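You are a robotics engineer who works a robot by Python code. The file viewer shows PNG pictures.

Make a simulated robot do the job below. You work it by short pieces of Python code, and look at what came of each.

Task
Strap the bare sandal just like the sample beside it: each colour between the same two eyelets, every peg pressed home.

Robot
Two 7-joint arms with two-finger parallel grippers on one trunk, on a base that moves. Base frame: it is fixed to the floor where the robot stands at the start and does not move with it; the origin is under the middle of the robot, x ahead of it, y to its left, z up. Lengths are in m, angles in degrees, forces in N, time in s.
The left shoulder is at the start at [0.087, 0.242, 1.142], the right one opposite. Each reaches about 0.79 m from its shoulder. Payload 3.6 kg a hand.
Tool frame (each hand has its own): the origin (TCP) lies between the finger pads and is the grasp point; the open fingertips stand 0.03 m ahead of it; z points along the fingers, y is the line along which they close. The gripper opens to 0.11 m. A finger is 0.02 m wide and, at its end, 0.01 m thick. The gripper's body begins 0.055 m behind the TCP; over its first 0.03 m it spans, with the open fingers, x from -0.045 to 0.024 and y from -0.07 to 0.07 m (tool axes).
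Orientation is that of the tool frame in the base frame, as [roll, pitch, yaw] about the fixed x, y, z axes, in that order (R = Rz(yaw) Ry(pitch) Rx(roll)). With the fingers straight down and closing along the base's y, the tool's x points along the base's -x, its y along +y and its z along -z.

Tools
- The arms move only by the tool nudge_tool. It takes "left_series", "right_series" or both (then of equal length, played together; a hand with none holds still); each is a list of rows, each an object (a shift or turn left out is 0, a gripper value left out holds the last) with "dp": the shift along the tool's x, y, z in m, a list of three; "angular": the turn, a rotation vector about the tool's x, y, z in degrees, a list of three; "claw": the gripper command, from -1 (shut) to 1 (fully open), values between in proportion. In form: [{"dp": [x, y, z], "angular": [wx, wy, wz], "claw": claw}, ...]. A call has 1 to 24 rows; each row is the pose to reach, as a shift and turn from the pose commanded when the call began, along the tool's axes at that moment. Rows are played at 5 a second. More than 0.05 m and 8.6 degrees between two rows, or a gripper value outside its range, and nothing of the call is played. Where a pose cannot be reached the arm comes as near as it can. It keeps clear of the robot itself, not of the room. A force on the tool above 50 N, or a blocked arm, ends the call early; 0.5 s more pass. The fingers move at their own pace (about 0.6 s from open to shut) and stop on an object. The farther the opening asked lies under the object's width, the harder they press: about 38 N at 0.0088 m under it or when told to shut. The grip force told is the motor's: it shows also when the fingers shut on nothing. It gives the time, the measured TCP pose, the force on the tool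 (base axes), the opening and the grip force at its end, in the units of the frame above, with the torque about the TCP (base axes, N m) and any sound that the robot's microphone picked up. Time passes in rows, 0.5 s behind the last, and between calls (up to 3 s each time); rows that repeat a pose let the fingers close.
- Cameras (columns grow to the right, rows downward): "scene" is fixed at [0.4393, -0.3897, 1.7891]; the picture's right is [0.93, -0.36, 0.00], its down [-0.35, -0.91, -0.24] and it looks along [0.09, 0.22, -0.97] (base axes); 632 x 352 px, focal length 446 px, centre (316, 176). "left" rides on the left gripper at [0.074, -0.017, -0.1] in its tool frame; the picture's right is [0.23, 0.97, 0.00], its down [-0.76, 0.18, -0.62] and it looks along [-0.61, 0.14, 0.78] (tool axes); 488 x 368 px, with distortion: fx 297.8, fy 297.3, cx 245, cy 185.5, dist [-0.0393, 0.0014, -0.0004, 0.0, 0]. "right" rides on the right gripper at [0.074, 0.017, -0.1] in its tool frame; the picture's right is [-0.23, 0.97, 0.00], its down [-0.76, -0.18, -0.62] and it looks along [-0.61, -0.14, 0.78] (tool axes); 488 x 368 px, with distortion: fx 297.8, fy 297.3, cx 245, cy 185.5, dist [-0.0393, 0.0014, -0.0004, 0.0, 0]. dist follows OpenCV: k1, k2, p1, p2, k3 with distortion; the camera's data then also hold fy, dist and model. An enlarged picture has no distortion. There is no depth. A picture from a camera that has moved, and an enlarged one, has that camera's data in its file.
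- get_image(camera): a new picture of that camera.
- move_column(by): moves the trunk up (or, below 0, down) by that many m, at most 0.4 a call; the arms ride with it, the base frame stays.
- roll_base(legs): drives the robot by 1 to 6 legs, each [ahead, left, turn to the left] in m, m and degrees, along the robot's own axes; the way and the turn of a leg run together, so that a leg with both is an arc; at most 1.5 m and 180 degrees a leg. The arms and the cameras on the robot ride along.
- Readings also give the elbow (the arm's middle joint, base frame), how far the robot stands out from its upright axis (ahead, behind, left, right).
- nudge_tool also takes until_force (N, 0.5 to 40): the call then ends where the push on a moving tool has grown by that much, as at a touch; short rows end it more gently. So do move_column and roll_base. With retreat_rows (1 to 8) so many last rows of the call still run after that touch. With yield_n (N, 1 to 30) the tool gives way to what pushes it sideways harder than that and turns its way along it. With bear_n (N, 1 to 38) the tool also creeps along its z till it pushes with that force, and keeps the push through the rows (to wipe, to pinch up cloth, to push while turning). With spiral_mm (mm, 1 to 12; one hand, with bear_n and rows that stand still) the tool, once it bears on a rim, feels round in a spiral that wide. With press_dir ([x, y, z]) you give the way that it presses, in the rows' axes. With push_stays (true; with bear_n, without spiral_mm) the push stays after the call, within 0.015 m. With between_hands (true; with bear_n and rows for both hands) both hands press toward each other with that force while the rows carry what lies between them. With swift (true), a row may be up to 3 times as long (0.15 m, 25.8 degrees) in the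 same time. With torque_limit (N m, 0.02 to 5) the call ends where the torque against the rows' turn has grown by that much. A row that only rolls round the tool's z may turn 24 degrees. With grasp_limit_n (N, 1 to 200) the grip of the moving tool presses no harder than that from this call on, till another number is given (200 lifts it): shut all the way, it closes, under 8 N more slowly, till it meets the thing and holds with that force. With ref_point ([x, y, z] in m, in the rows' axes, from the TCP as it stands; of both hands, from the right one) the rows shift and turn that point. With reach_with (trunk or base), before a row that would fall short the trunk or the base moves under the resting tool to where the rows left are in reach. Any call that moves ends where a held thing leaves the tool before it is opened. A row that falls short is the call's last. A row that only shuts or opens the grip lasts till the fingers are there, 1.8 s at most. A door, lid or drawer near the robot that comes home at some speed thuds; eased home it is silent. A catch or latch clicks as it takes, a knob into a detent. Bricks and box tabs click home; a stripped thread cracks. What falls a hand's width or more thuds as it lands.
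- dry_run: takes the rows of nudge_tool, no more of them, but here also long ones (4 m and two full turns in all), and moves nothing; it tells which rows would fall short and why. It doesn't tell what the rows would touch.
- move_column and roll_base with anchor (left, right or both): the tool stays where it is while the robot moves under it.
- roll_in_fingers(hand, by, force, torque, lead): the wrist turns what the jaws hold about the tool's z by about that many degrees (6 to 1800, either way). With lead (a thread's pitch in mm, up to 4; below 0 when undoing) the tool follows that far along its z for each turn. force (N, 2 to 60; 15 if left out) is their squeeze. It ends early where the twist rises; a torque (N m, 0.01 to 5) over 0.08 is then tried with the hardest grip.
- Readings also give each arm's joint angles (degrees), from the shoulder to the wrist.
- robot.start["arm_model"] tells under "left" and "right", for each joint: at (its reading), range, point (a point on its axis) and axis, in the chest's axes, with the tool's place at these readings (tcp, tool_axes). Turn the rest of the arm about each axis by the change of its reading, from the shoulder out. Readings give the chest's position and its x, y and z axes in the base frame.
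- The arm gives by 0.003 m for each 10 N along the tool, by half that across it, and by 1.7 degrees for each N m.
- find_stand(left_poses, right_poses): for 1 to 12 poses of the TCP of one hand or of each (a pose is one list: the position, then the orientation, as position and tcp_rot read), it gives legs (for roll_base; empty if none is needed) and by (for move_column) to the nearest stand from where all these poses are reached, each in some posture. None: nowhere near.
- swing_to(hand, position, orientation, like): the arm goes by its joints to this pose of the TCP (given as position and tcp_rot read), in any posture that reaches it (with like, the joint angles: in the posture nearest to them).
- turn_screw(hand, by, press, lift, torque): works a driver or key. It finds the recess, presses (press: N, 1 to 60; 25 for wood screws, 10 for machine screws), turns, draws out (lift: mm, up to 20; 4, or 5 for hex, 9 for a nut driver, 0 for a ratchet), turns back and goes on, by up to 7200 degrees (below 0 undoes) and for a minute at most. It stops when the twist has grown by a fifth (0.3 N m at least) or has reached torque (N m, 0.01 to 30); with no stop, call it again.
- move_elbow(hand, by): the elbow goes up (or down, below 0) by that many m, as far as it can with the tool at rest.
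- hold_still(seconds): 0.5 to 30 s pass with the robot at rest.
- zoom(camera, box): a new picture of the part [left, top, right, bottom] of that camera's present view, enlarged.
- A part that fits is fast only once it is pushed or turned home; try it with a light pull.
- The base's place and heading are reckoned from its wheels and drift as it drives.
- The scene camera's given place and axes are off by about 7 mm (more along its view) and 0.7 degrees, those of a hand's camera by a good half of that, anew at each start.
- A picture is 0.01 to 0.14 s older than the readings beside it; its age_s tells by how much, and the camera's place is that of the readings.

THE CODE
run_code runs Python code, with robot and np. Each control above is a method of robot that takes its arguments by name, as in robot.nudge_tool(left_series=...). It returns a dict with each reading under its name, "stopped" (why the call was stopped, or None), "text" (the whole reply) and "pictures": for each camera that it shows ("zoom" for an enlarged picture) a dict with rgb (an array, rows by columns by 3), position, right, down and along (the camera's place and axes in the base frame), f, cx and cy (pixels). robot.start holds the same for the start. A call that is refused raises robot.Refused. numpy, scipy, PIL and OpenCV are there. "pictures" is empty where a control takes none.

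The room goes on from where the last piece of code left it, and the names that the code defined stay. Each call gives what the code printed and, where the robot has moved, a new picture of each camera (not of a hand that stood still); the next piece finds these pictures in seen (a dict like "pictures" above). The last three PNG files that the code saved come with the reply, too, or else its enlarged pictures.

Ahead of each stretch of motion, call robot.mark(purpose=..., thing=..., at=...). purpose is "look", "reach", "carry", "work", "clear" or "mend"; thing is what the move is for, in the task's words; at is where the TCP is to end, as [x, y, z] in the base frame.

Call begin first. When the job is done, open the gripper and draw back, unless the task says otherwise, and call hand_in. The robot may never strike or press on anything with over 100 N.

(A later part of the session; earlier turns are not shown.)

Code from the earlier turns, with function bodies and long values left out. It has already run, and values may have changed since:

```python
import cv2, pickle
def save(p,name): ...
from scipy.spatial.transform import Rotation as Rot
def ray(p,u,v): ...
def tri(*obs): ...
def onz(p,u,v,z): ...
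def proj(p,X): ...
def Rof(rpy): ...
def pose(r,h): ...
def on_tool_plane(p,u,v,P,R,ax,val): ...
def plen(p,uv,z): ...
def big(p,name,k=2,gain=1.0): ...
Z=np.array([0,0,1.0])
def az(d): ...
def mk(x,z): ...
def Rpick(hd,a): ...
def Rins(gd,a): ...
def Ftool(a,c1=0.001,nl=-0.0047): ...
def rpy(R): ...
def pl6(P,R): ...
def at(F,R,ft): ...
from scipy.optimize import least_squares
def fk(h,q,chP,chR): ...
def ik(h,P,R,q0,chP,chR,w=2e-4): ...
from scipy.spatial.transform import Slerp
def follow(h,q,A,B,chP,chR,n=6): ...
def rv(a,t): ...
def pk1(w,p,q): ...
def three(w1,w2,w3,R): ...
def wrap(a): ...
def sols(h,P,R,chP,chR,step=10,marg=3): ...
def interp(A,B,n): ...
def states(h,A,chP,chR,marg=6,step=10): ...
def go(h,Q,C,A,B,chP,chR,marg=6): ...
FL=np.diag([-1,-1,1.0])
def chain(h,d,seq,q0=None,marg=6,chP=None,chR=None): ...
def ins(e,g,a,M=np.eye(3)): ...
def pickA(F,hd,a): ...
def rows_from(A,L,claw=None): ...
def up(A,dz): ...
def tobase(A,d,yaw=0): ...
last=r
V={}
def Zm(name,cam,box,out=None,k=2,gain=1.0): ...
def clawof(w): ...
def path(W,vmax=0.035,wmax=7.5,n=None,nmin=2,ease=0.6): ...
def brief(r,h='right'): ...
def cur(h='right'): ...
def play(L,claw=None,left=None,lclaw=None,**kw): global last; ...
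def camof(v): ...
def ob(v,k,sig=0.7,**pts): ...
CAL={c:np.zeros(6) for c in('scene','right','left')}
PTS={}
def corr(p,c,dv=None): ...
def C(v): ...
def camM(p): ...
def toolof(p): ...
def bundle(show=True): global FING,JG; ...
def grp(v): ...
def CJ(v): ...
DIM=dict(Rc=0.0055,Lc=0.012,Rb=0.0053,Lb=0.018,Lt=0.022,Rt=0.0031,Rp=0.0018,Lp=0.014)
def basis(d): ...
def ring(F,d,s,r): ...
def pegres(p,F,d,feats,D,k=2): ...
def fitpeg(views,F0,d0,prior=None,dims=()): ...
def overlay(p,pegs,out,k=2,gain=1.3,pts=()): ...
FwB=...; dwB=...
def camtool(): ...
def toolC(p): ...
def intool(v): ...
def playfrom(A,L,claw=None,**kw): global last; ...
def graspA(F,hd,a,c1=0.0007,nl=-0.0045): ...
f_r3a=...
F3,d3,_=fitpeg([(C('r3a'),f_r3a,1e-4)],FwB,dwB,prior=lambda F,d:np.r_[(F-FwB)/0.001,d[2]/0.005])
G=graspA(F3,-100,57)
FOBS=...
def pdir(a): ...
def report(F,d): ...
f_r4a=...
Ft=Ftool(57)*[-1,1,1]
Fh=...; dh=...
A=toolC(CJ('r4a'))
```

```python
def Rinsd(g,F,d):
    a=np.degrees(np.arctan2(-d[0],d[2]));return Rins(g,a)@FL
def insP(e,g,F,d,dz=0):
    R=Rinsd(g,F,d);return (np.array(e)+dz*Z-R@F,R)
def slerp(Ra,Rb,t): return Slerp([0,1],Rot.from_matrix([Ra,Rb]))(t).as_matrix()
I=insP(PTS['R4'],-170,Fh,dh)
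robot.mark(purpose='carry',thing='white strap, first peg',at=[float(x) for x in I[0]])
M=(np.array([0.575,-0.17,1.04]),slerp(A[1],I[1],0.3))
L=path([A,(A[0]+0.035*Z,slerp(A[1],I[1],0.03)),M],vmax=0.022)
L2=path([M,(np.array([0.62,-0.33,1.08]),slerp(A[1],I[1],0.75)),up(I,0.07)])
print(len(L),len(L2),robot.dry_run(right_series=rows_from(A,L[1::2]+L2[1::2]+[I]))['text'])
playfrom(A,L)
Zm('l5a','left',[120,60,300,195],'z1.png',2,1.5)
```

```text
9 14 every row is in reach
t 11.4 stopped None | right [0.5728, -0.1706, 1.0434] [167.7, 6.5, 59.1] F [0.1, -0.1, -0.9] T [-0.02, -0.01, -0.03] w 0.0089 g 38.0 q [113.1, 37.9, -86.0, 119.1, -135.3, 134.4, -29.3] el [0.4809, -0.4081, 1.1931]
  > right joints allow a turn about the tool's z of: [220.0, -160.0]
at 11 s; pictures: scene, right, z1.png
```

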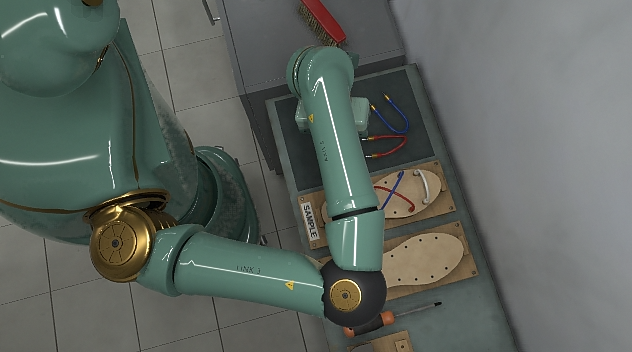

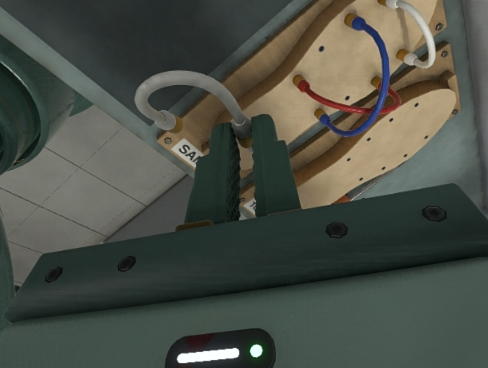

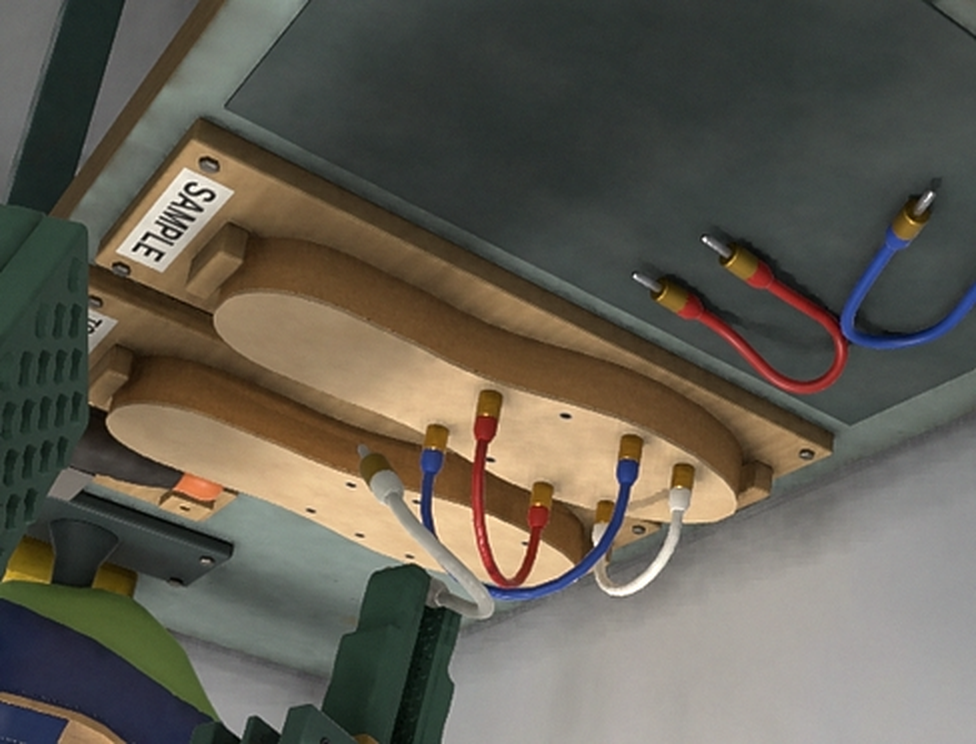

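```python
V['r5']=seen['right']
def blob(p,uv,rad=9):
    g=p['rgb'].astype(float)[...,0];u,v=uv
    for it in range(3):
        u0,v0=int(round(u)),int(round(v));
        if not(rad<=u0<g.shape[1]-rad and rad<=v0<g.shape[0]-rad): return None
        w=g[v0-rad:v0+rad+1,u0-rad:u0+rad+1];lo=w.min();hi=np.percentile(w,75)
        if hi-lo<0.35*hi: return None
        m=(w<lo+0.45*(hi-lo)).astype(np.uint8);n,lab,st,cen=cv2.connectedComponentsWithStats(m)
        i=1+np.argmin([np.hypot(c[0]-(u-u0+rad),c[1]-(v-v0+rad)) for c in cen[1:]]);u,v=u0-rad+cen[i][0]+0.5,v0-rad+cen[i][1]+0.5
    s=st[i];ok=s[0]>0 and s[1]>0 and s[0]+s[2]<2*rad+1 and s[1]+s[3]<2*rad+1
    return (u,v,s[2],s[3]) if ok else None
def eyes(v,names,add=True,sig=0.5):
    p=C(v);out={}
    for n in names:
        uv=proj(p,PTS[n]);px=p['f']/np.linalg.norm(PTS[n]-p['position']);b=blob(p,uv,int(max(6,px*0.0055)))
        if b: out[n]=b[:2];print(n,np.round(b[:2],1),'off mm',((np.array(b[:2])-uv)/px*1e3).round(1),'size mm',(np.array(b[2:])/px*1e3).round(1))
    if add: ob(v,1,sig,**out)
    return out
Zm('r5a','right',[345,90,455,190]);eyes('r5a',['L3','L4','R1','R2','R3','R4'])
Zm('r5b','right',[280,10,390,120]);eyes('r5b',['sL2'])
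bundle(False)
A=toolC(CJ('r5a'));I=insP(PTS['R4'],-170,Fh,dh)
L=path([A,(np.array([0.61,-0.31,1.06]),slerp(A[1],I[1],0.6)),(I[0]+[0,0.01,0.1],slerp(A[1],I[1],0.95)),up(I,0.04)])
print(len(L));playfrom(A,L+[L[-1]])
```

```text
L3 [207.5 115.1] off mm [ 0.9 -0.7] size mm [4.7 5. ]
L4 [303.5  58.6] off mm [ 0.9 -0.7] size mm [5.2 5.2]
R1 [ 94.4 332.2] off mm [ 1.3 -0.8] size mm [4.8 4. ]
R2 [177.9 292.8] off mm [ 1.1 -0.9] size mm [4.9 4. ]
R3 [260. 246.] off mm [ 0.9 -0.7] size mm [4.9 4.1]
R4 [339. 178.] off mm [ 1.1 -0.2] size mm [5. 5.]
sL2 [196.9 136.2] off mm [ 1.  -0.3] size mm [4.9 5.9]
15
t 15.7 stopped None | right [0.6653, -0.4549, 0.9523] [-179.9, -56.8, 9.8] F [0.3, 0.2, -0.7] T [-0.03, 0.0, 0.02] w 0.0089 g 37.9 q [68.0, 92.6, -73.2, 112.9, -129.1, 23.7, 26.8] el [0.2379, -0.5533, 1.1373]
  > right joints allow a turn about the tool's z of: [140.0, -200.0]
at 16 s; pictures: scene, right, 065_zoom.png, 066_zoom.png
```

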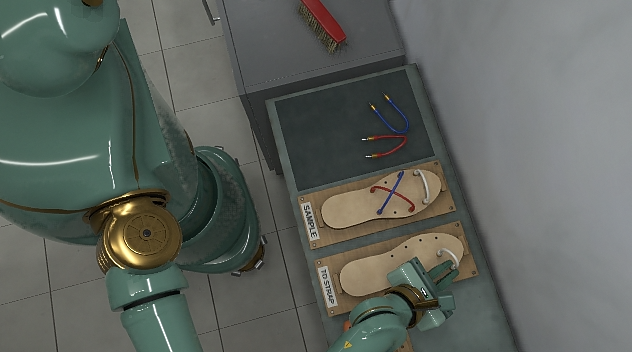

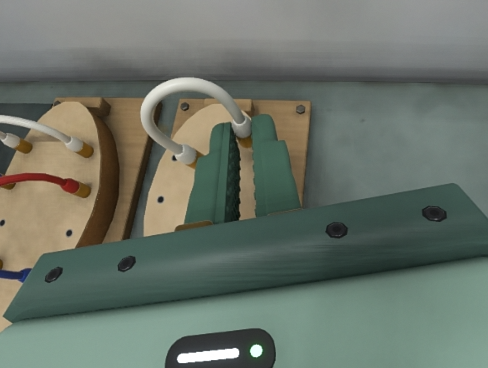

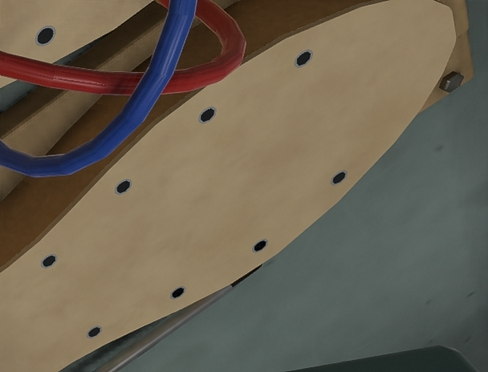

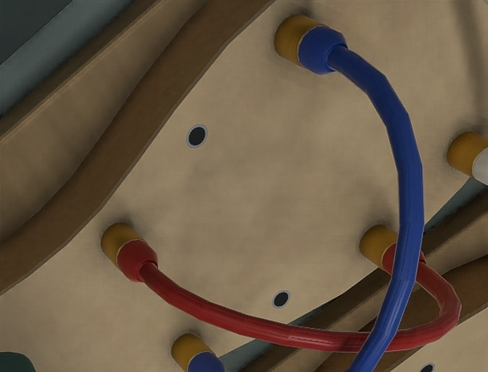

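```python
V['r6']=seen['right']
Zm('r6a','right',[195,95,305,178]);overlay(intool('r6a'),[(Fh,dh)],'z1.png',gain=1.1)
Zm('r6b','right',[140,85,320,221],'z2.png',2,1.1)
Zm('r6c','right',[0,180,180,260]);Zm('r6d','right',[135,135,217,215])
uv=proj(corr(V['l2'],CAL['left']),PTS['R4']+0.03*Z);print(uv)
Zm('l6a','left',[uv[0]-45,uv[1]-35,uv[0]+40,uv[1]+30],'z3.png',2,1.3)
Zm('s6a','scene',[385,225,480,290]);
```

```text
[203.6296 173.4224]
at 16 s; pictures: z1.png, z2.png, z3.png
```

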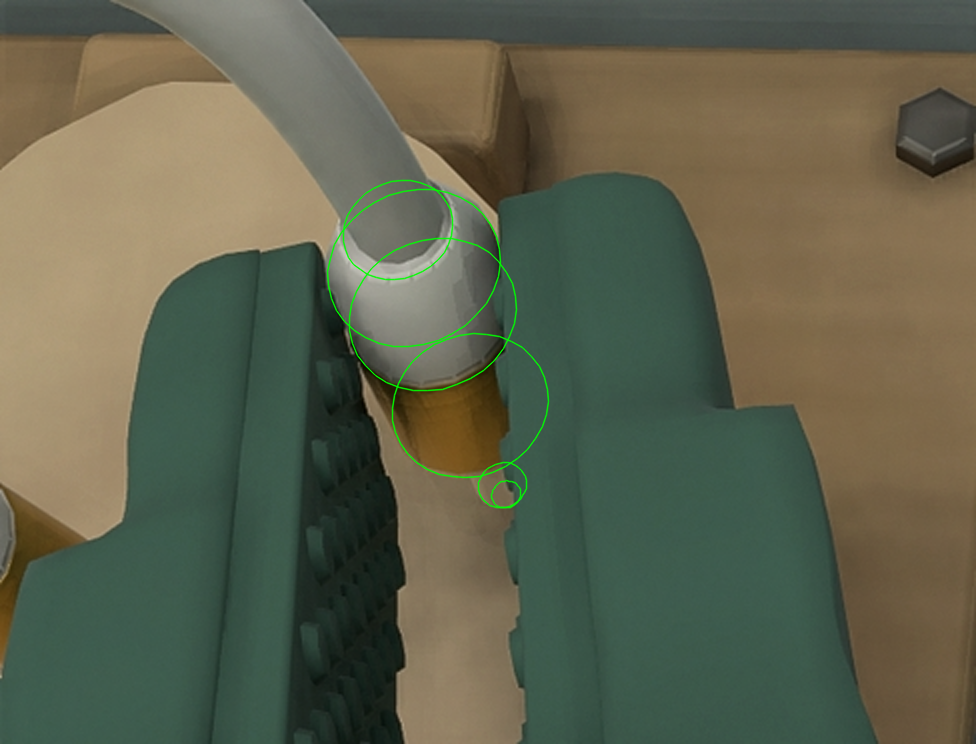

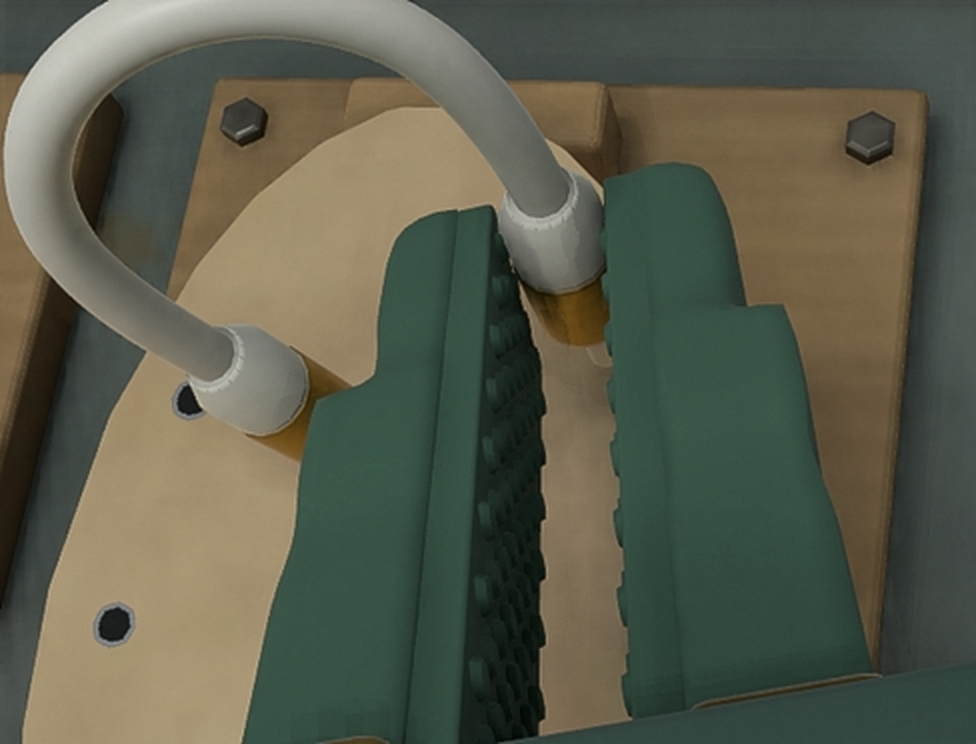

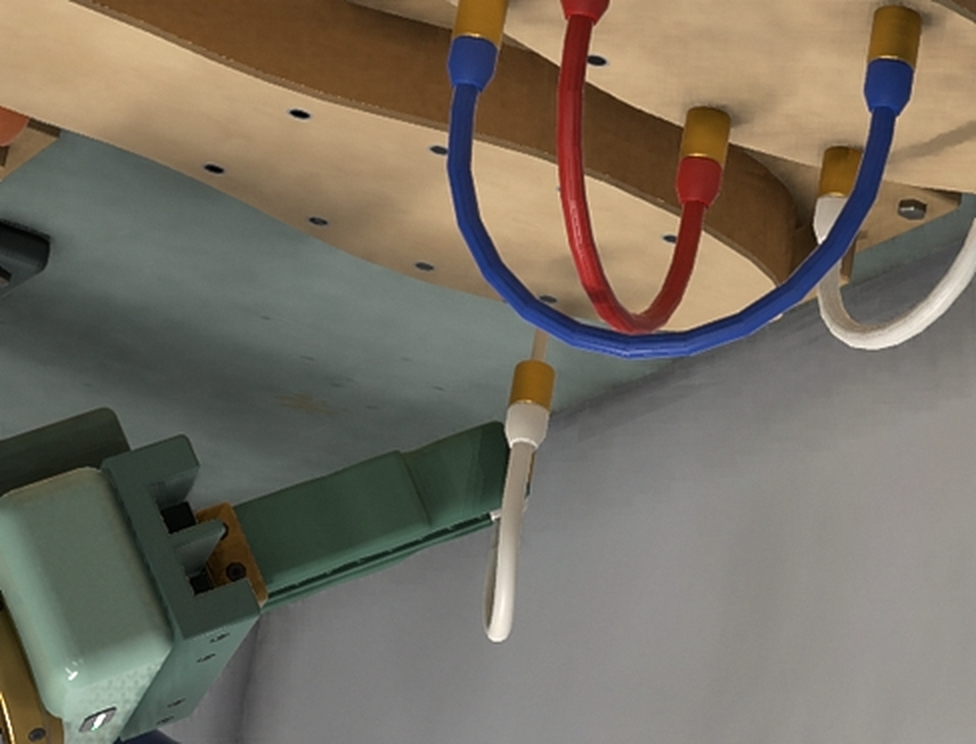

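```python
ob('r6b',2,0.7,L3=(114,624),L4=(189,401));ob('r6b',2,1.0,bL=(243,118),bR=(870,132))
eyes('r6c',['sR2','sL2'])
ob('l6a',2,0.7,L1=(299,114),L2=(438,150),L4=(671,238),R1=(214,168),R2=(318,221),R3=(424,266),R4=(547,299),sR2=(597,61));ob('l6a',2,1.2,bL=(912,211))
ob('z3',1,0.8,bL=(480.5,21),bR=(553.5,231));ob('r1a',2,0.8,bL=(469,565),bR=(165,595));ob('r5a',1,1.0,bR=(453,80))
bundle()
A=toolC(CJ('r6a'));F=A[0]+A[1]@Fh;d=A[1]@dh;print('F-R4',F-PTS['R4'],'d',d)
```

```text
sR2 [192.6 219.2] off mm [-1.5  0.6] size mm [5.2 5.8]
scene [3.563  3.5776 5.5018] [ 0.2408 -0.0164  0.0697] sd [3.7 4.  2.2]
right [-0.7377  5.0826 -7.1073] [0.1167 0.2586 0.438 ] sd [0.3 0.5 0.7]
left [-1.7598 -0.3139  3.4732] [-0.2716 -0.2105  0.0085] sd [1.8 1.6 1.6]
odo [ 0.0036 -0.0003  0.0001  0.0004 -0.0008 -0.0016] finger [0.0095 0.0009 0.0301] cost 26.685235121229272
{'l0': [-0.1, 0.6, 0.4, -0.04, -0.0, 0.0], 'l1': [-0.1, -0.0, 0.0, -0.0, -0.01, 0.0], 'l2': [0.1, -0.3, -0.1, 0.03, 0.01, -0.01], 'l6': [-0.1, -0.3, -0.0, 0.0, -0.01, 0.01], 'r0': [-0.2, -0.4, -0.4, -0.0, 0.01, -0.01], 'r1': [-0.1, -0.2, 0.1, 0.02, 0.01, -0.07], 'r2': [0.6, -0.6, -0.0, 0.04, 0.01, -0.03], 'r3': [0.0, -0.1, -0.1, -0.0, 0.0, 0.0], 'r4': [-0.1, 1.2, 0.2, -0.02, -0.0, 0.01], 'r5': [-0.9, 0.1, -0.3, -0.01, -0.03, 0.01], 'r6': [0.3, -0.3, -0.2, -0.0, 0.0, 0.06]}
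L1 [ 0.6044 -0.3895  0.8874]; L2 [ 0.6373 -0.3835  0.8874]; L3 [ 0.6697 -0.3817  0.8873]; L4 [ 0.7008 -0.3888  0.8874]; R1 [ 0.5994 -0.4366  0.8872]; R2 [ 0.6303 -0.448   0.8871]; R3 [ 0.6616 -0.4548  0.8872]; R4 [ 0.6942 -0.4502  0.8873]; bA [ 0.6969 -0.0571  0.857 ]; bB [ 0.7357 -0.0464  0.8564]; bL [ 0.7605 -0.3802  0.8624]; bR [ 0.7499 -0.4795  0.8621]; rA [ 0.6498 -0.1358  0.8559]; rB [ 0.6411 -0.1746  0.857 ]; sL2 [ 0.6524 -0.2475  0.8873]; sR2 [ 0.6453 -0.3121  0.8873]; wA [ 0.5202 -0.1617  0.8561]; wB [ 0.5597 -0.1687  0.8561]; 
bad []
F-R4 [-0.0013 -0.0001  0.0387] d [-0.0069 -0.0028 -1.    ]
at 16 s; pictures: none, as the robot has not moved
```

```python
I=insP(PTS['R4'],-170,Fh,dh)
robot.mark(purpose='carry',thing='white strap, first peg to the right toe eyelet',at=[float(x) for x in I[0]])
L=path([A,up(I,0.0166)],vmax=0.01);playfrom(A,L+[L[-1]])
Zm('r7b','right',[130,75,330,226],'z1.png',2,1.1);Zm('r7c','right',[0,170,180,260])
Zm('l7a','left',[159,138,244,203],'z2.png',2,1.3)
eyes('r7b',['L3','L4'],add=False);eyes('r7c',['sR2','sL2'],add=False)
```

```text
t 16.7 stopped None | right [0.6672, -0.4545, 0.9304] [-179.6, -57.5, 9.4] F [0.1, 0.0, -0.3] T [0.01, 0.02, 0.02] w 0.0089 g 38.3 q [66.2, 91.3, -75.6, 111.6, -137.8, 19.5, 36.3] el [0.2451, -0.5566, 1.1306]
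  > right joints allow a turn about the tool's z of: [140.0, -210.0]
L3 [ 40.6 287.7] off mm [-1.5  1.8] size mm [4.4 4.6]
L4 [ 80.  178.8] off mm [-1.6  2.3] size mm [4.  3.4]
sR2 [128.7 223.5] off mm [-1.8  2.1] size mm [5.1 5.7]
at 17 s; pictures: scene, right, z1.png, z2.png
```

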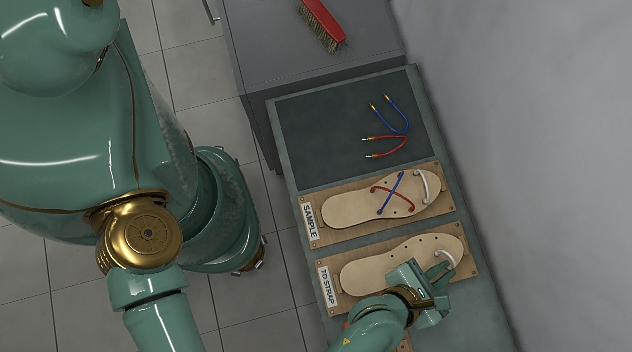

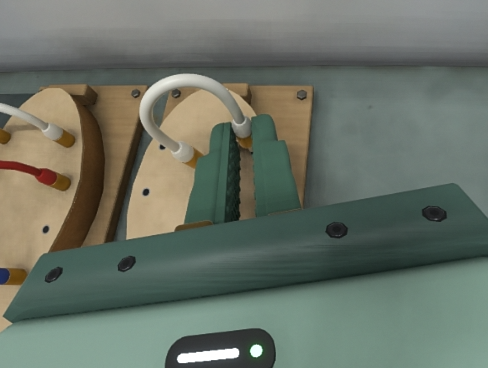

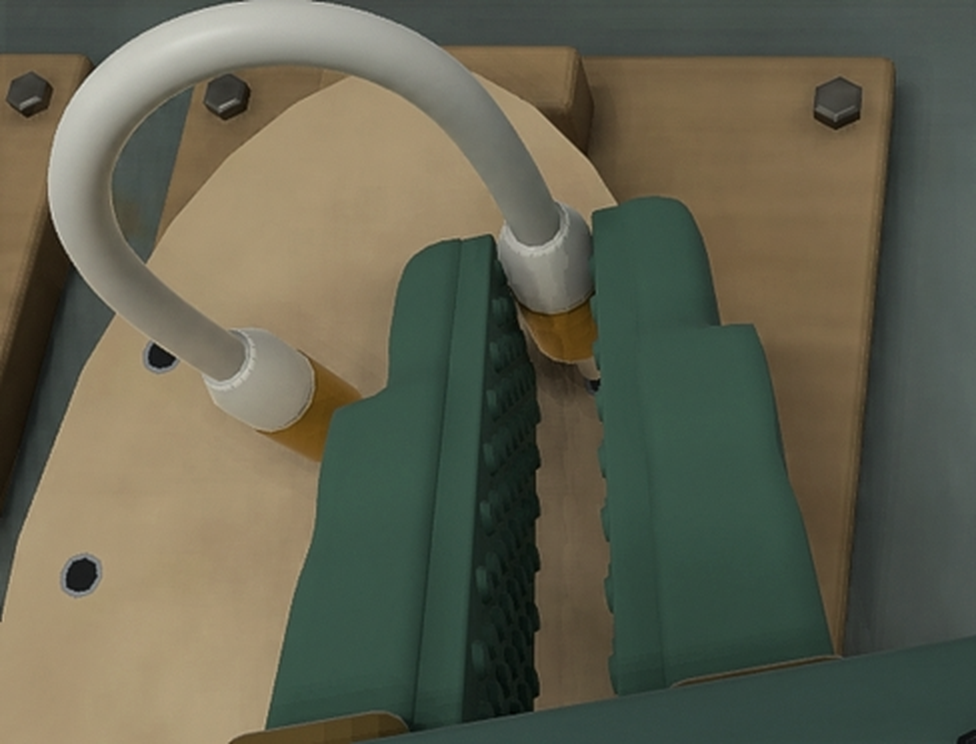

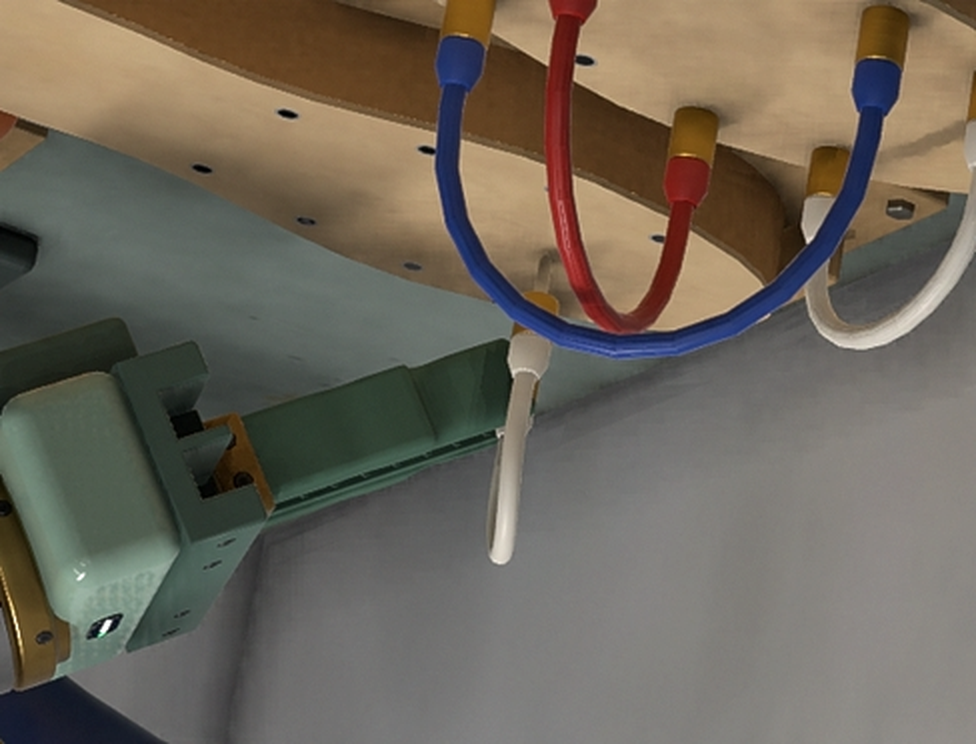

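```python
def pnp(obs,sp=0.0015,sr=0.003):
    def f(x): return np.concatenate([(proj(corr(C(v),x),PTS[n])-np.array(uv))/s for v,n,uv,s in obs]+[x[:3]/sp,x[3:]/sr])
    s=least_squares(f,np.zeros(6),x_scale=1e-3,loss='soft_l1',f_scale=2);JG[grp(obs[0][0])]=s.x
    print('jit',(s.x[:3]*1e3).round(1),np.degrees(s.x[3:]).round(2),'res',s.fun[:-6].round(1))
    return toolC(corr(C(obs[0][0]),s.x))
o=[('r7b','L3',(40.6,287.7),.5),('r7b','L4',(80,177.5),.7),('r7c','sR2',(128.7,223.5),.6),('r7b','bL',(113.5,46.5),1),('r7b','bR',(418.5,48.5),1)]
A=pnp(o);print('F-R4',A[0]+A[1]@Fh-PTS['R4'],'tip',A[0]+A[1]@(Fh+dh*DIM['Lp'])-PTS['R4'],'d',A[1]@dh)
Zm('r7a','right',[215,110,297,172]);overlay(CJ('r7a'),[(A[0]+A[1]@Fh,A[1]@dh)],'z1.png',gain=1.2,pts=[PTS['R4']]+list(ring(PTS['R4'],Z,0,0.0023)[::45]))
```

```text
jit [ 1.3 -1.5 -0.2] [0.05 0.04 0.01] res [-0.2 -0.   0.3 -0.7  0.2  0.2 -0.7  0.1  0.4  0.4]
F-R4 [-0.0006  0.0009  0.0164] tip [-0.0005  0.0009  0.0028] d [ 0.0056  0.0031 -1.    ]
at 17 s; pictures: z1.png
```

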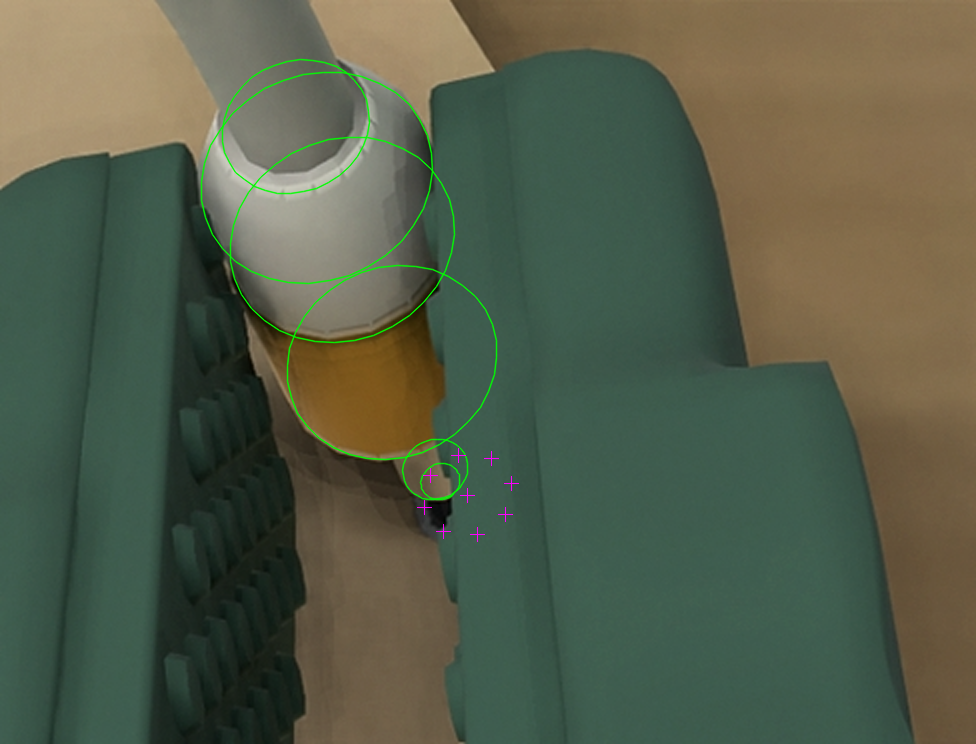

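```python
def down_rows(A,e,F,d,z0,z1,step=0.0015):
    tip=A[0]+A[1]@(F+d*DIM['Lp']);off=np.r_[(e-tip)[:2],0];h=(A[0]+A[1]@F-e)[2];z0=min(z0,h)
    n=int(np.ceil((z0-z1)/step));return [(A[0]+off+(z-h)*Z,A[1]) for z in np.linspace(z0,z1,n+1)]
robot.mark(purpose='work',thing='white strap, press first peg into the right toe eyelet',at=[float(x) for x in I[0]])
L=down_rows(A,PTS['R4'],Fh,dh,0.016,0.0005);print(len(L))
z0=last['right_position'][2];playfrom(A,L,until_force=4);print('sank',z0-last['right_position'][2])
Zm('r8b','right',[115,60,335,226],'z1.png',2,1.1);Zm('r8c','right',[0,160,180,260])
Zm('r8a','right',[215,110,297,172]);overlay(intool('r8a'),[(Fh,dh)],'z2.png',gain=1.2)
Zm('l8a','left',[159,138,244,203],'z3.png',2,1.3)
```

```text
12
t 18.6 stopped stopped in row 7 (right hand): the force on the tool changed by as much as was asked; the commanded pose now lies on the row's line, as far along as the tool got | right [0.6673, -0.4564, 0.925] [-179.4, -57.8, 9.6] F [0.5, 0.9, 1.2] T [0.08, -0.05, 0.05] w 0.0089 g 38.1 q [65.6, 91.0, -76.1, 110.6, -138.5, 17.5, 37.5] el [0.2454, -0.5577, 1.1312]
  > right joints allow a turn about the tool's z of: [130.0, -210.0]
  > stopped in row 7 (right hand): the force on the tool changed by as much as was asked; the commanded pose now lies on the row's line, as far along as the tool got
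sank 0.00539999999999996
at 19 s; pictures: scene, right, z1.png, z2.png, z3.png
```

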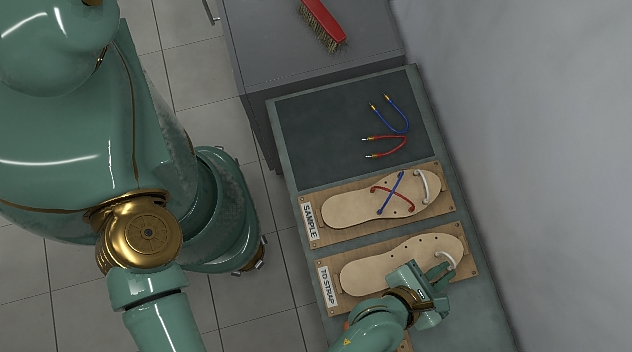

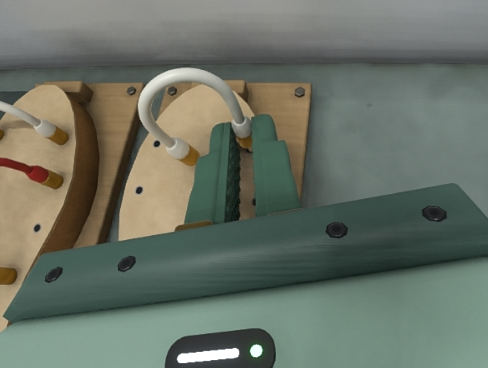

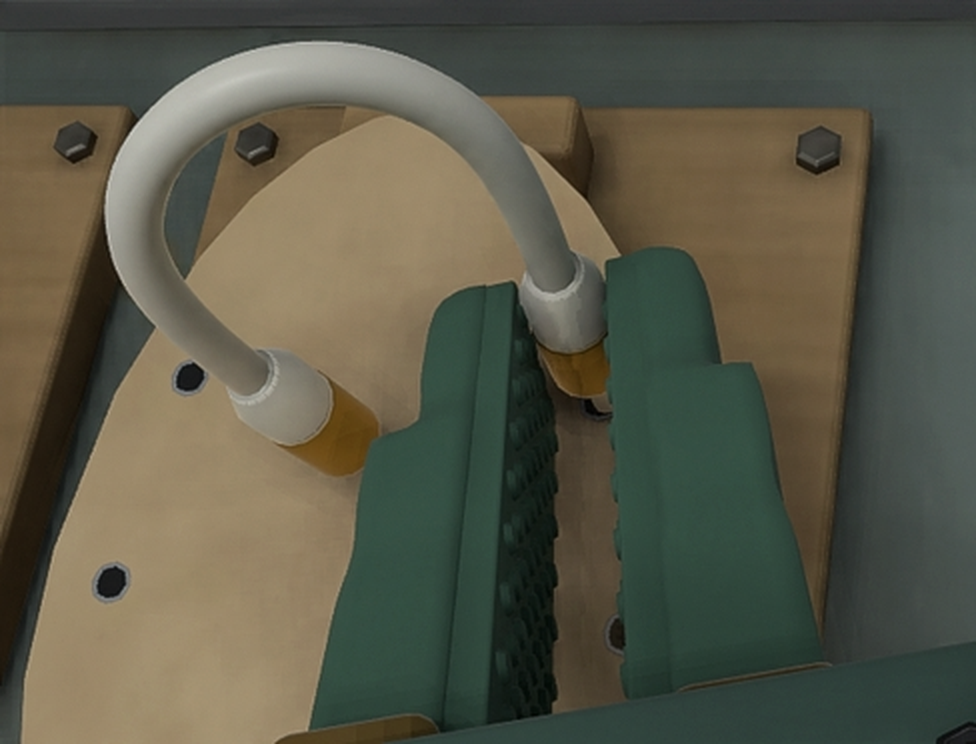

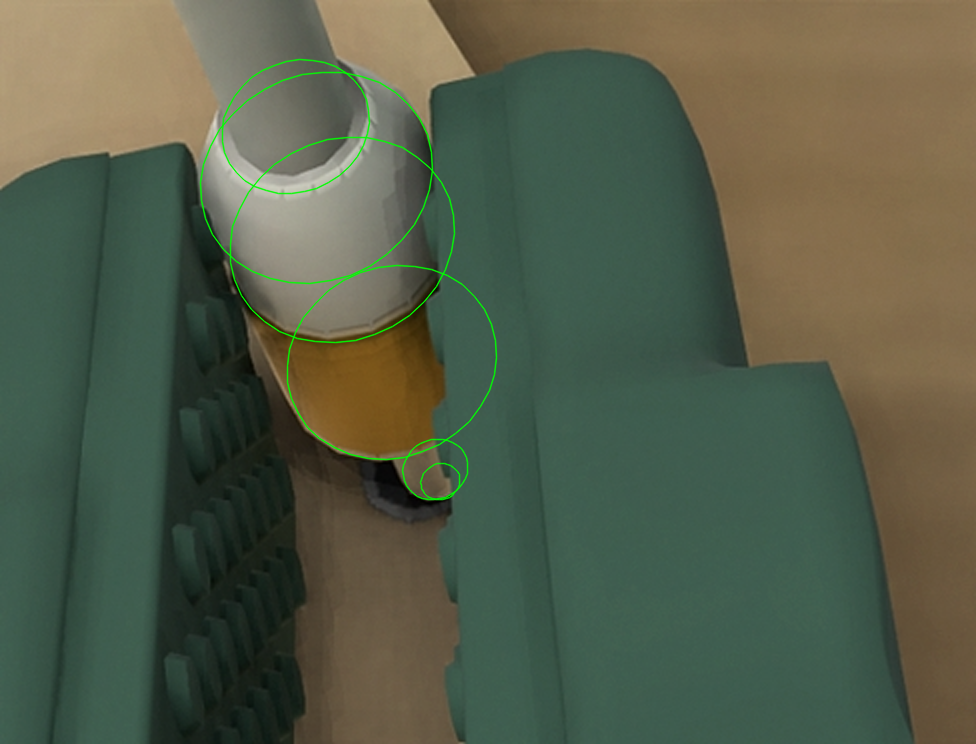

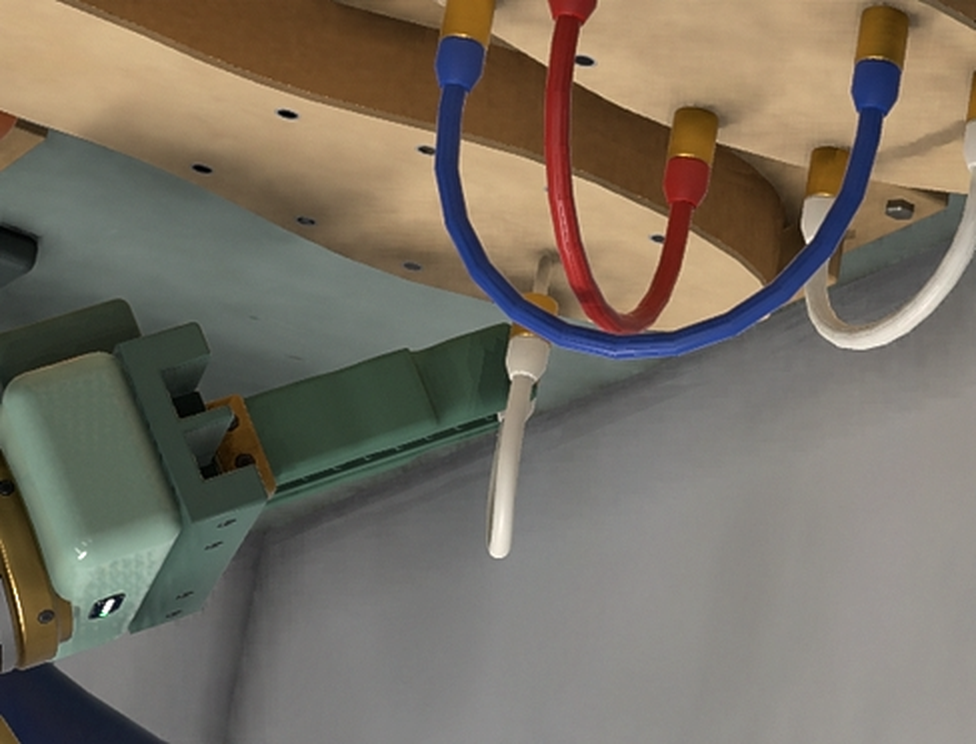

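```python
e=eyes('r8b',['L3','L4'],add=False);e2=eyes('r8c',['sR2'],add=False)
o=[('r8b',n,uv,.5) for n,uv in e.items()]+[('r8c','sR2',e2['sR2'],.6),('r8b','bL',(128,70),1),('r8b','bR',(409.5,72.5),1)]
A=pnp(o);print('tip',A[0]+A[1]@(Fh+dh*DIM['Lp'])-PTS['R4'],'d',A[1]@dh)
overlay(CJ('r8a'),[],'z1.png',gain=1.5,pts=[PTS['R4']]+list(ring(PTS['R4'],Z,0,0.0023)[::45]))
```

```text
L3 [ 55.8 291.2] off mm [ 0.2 -0.3] size mm [4.4 4.7]
L4 [ 94.9 188.8] off mm [ 0.4 -0.1] size mm [4.3 4.6]
sR2 [105.  233.3] off mm [ 0.7 -0.5] size mm [5.4 6. ]
jit [-0.1  0.4 -1.2] [ 0.04  0.08 -0.01] res [ 0.4 -0.  -1.3  0.1  0.2 -0.   0.1  0.   1.  -0. ]
tip [ 0.0003 -0.0005 -0.0024] d [ 0.0109  0.0052 -0.9999]
at 19 s; pictures: z1.png
```

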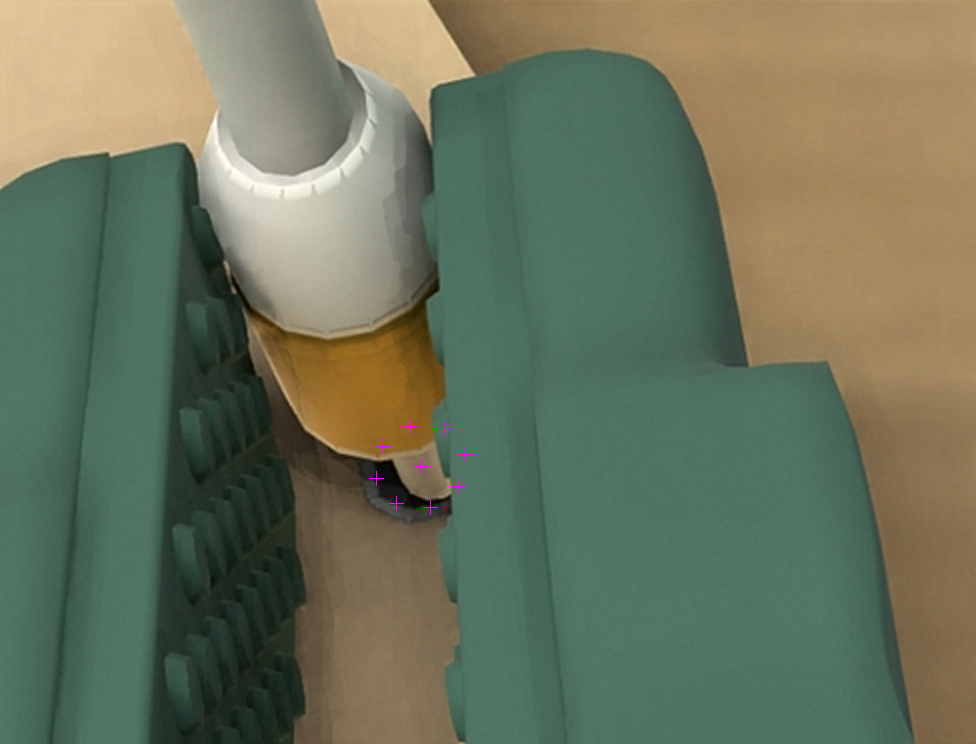

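```python
off=np.array([0.0003,0.0008,0])
L=[(A[0]+off-z*Z,A[1]) for z in np.arange(0,0.0135,0.0013)]
z0=last['right_position'][2];playfrom(A,L,until_force=8);print('sank',z0-last['right_position'][2])
def look_ins(tag,e,F,d,names=('L3','L4','R2','R3')):
    Zm(tag+'b','right',[100,50,340,231],'z1.png',2,1.1);Zm(tag+'c','right',[0,150,180,260])
    Zm(tag+'a','right',[215,110,297,172]);overlay(intool(tag+'a'),[(F,d)],'z2.png',gain=1.2)
    Zm('l'+tag[1:]+'a','left',[159,138,244,203],'z3.png',2,1.3)
    e1=eyes(tag+'b',names,add=False);e2=eyes(tag+'c',['sR2'],add=False)
    o=[(tag+'b',n,uv,.5) for n,uv in e1.items()]+[(tag+'c',n,uv,.6) for n,uv in e2.items()]
    A=pnp(o);print('F-e',A[0]+A[1]@F-PTS[e],'tip',A[0]+A[1]@(F+d*DIM['Lp'])-PTS[e],'d',A[1]@d);return A
A=look_ins('r9','R4',Fh,dh,('L3','L4'))
```

```text
t 21.4 stopped stopped in row 11 (right hand): the force on the tool changed by as much as was asked; the commanded pose now lies on the row's line, as far along as the tool got | right [0.6671, -0.4569, 0.9185] [-179.3, -57.6, 9.9] F [-0.8, 2.0, 2.3] T [0.08, -0.02, 0.01] w 0.0089 g 37.8 q [64.8, 90.4, -76.3, 110.0, -140.3, 16.9, 39.2] el [0.2502, -0.5554, 1.1288]
  > right joints allow a turn about the tool's z of: [130.0, -210.0]
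  > stopped in row 11 (right hand): the force on the tool changed by as much as was asked; the commanded pose now lies on the row's line, as far along as the tool got
sank 0.006500000000000061
L3 [ 71.2 278.8] off mm [0.2 0.7] size mm [4.4 4.7]
L4 [110.2 181. ] off mm [0.9 0.5] size mm [3.9 4.2]
sR2 [ 80.4 238.5] off mm [0.5 0.8] size mm [5.6 6.2]
jit [-0.4 -0.6  0.7] [ 0.03 -0.09 -0.06] res [ 2.  -0.4 -1.5  0.4 -0.3 -0.1]
F-e [0.0004 0.001  0.0026] tip [ 0.0005  0.0011 -0.011 ] d [ 0.0059  0.0062 -1.    ]
at 21 s; pictures: scene, right, z1.png, z2.png, z3.png
```

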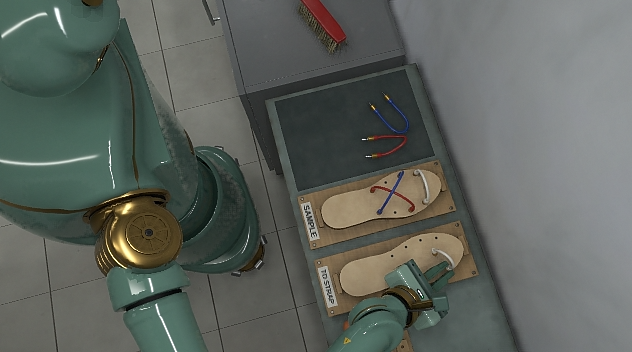

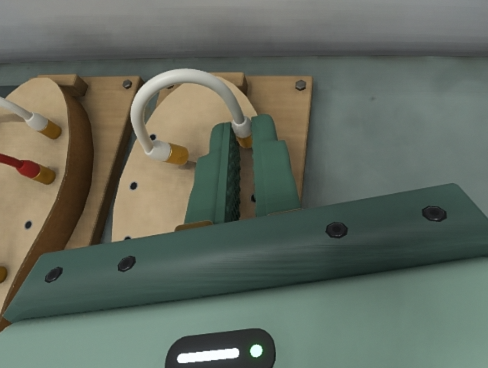

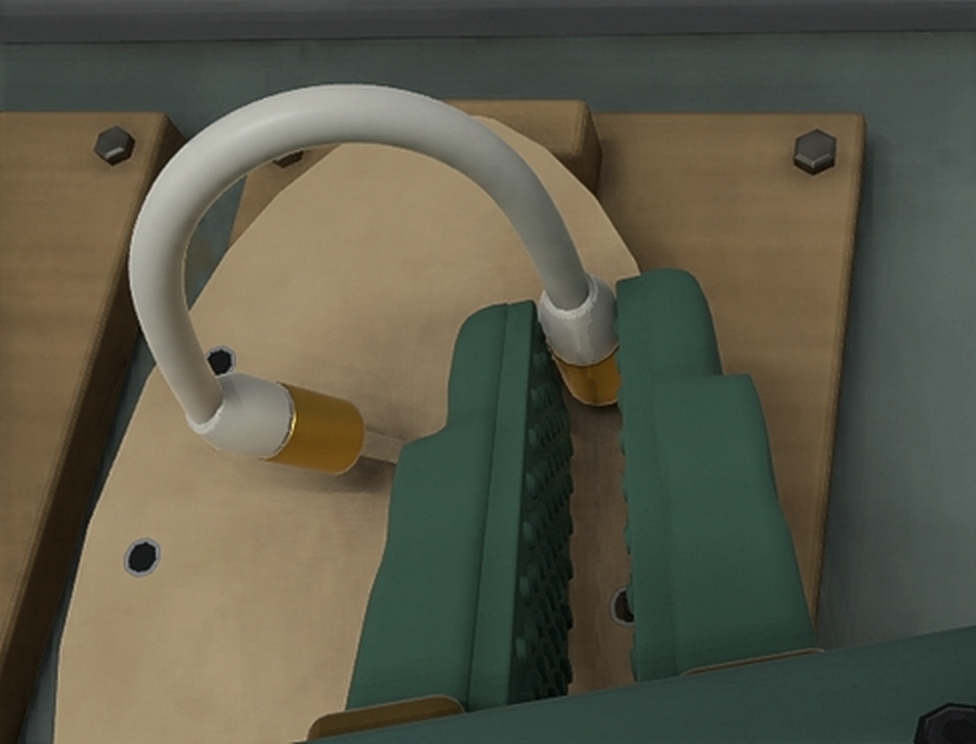

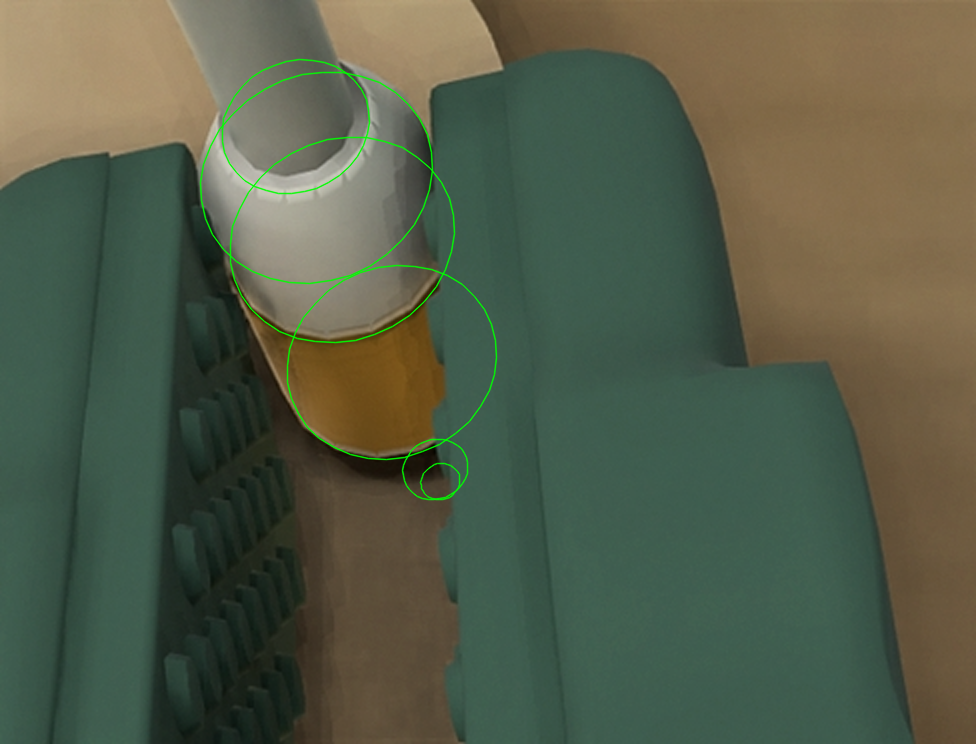

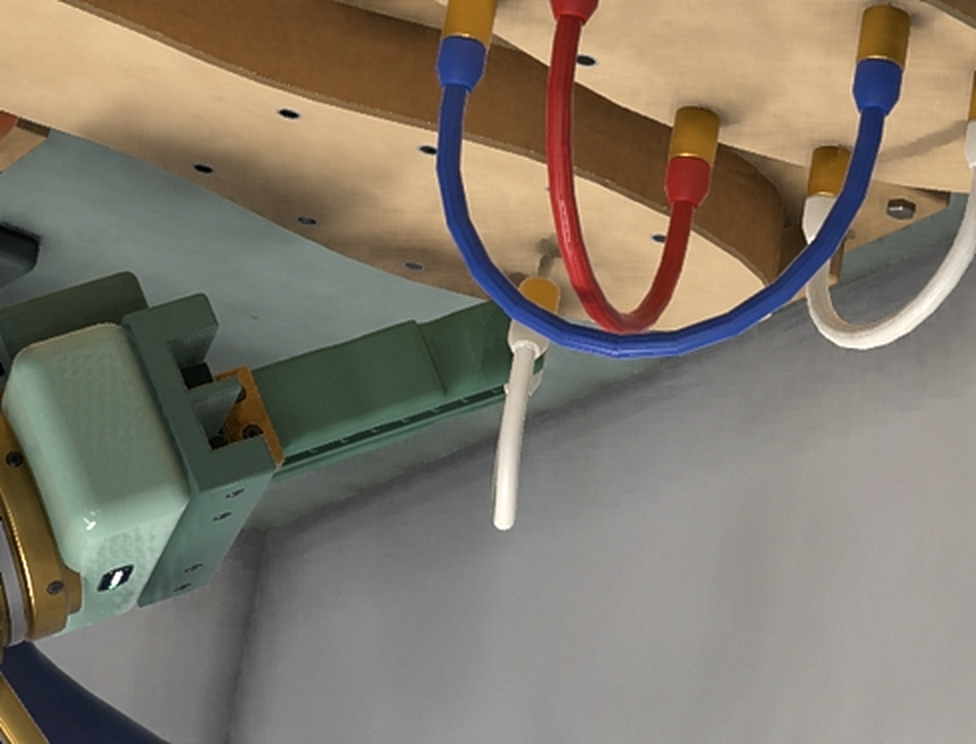

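```python
off=np.array([-0.0002,0.0005,0])
L=[(A[0]+off-z*Z,A[1]) for z in np.arange(0.001,0.0105,0.001)]
z0=last['right_position'][2];playfrom(A,L,until_force=20);print('sank',z0-last['right_position'][2])
A=look_ins('r10','R4',Fh,dh,('L3','L4'))
```

```text
t 23.8 stopped None | right [0.667, -0.456, 0.9118] [-180.0, -58.1, 10.0] F [1.3, 1.2, 9.9] T [0.08, -0.29, 0.07] w 0.0089 g 38.3 q [64.0, 90.1, -76.8, 109.8, -146.8, 16.0, 45.6] el [0.2517, -0.5532, 1.1208]
  > right joints allow a turn about the tool's z of: [120.0, -210.0]
  > heard: snap
sank 0.006699999999999928
L3 [ 61.7 274.2] off mm [1.4 0.1] size mm [4.3 4.9]
L4 [ 97.9 178.1] off mm [0.5 1.2] size mm [2.9 3.2]
sR2 [ 58.8 236.7] off mm [2.3 0. ] size mm [5.5 6. ]
jit [-0.1 -0.1 -3. ] [0.06 0.09 0.03] res [-2.8  1.7  1.5 -2.   0.4  0.1]
F-e [-0.0002 -0.0012  0.0004] tip [ 0.     -0.0012 -0.0132] d [ 0.0185  0.0005 -0.9998]
at 24 s; pictures: scene, right, z1.png, z2.png, z3.png
```

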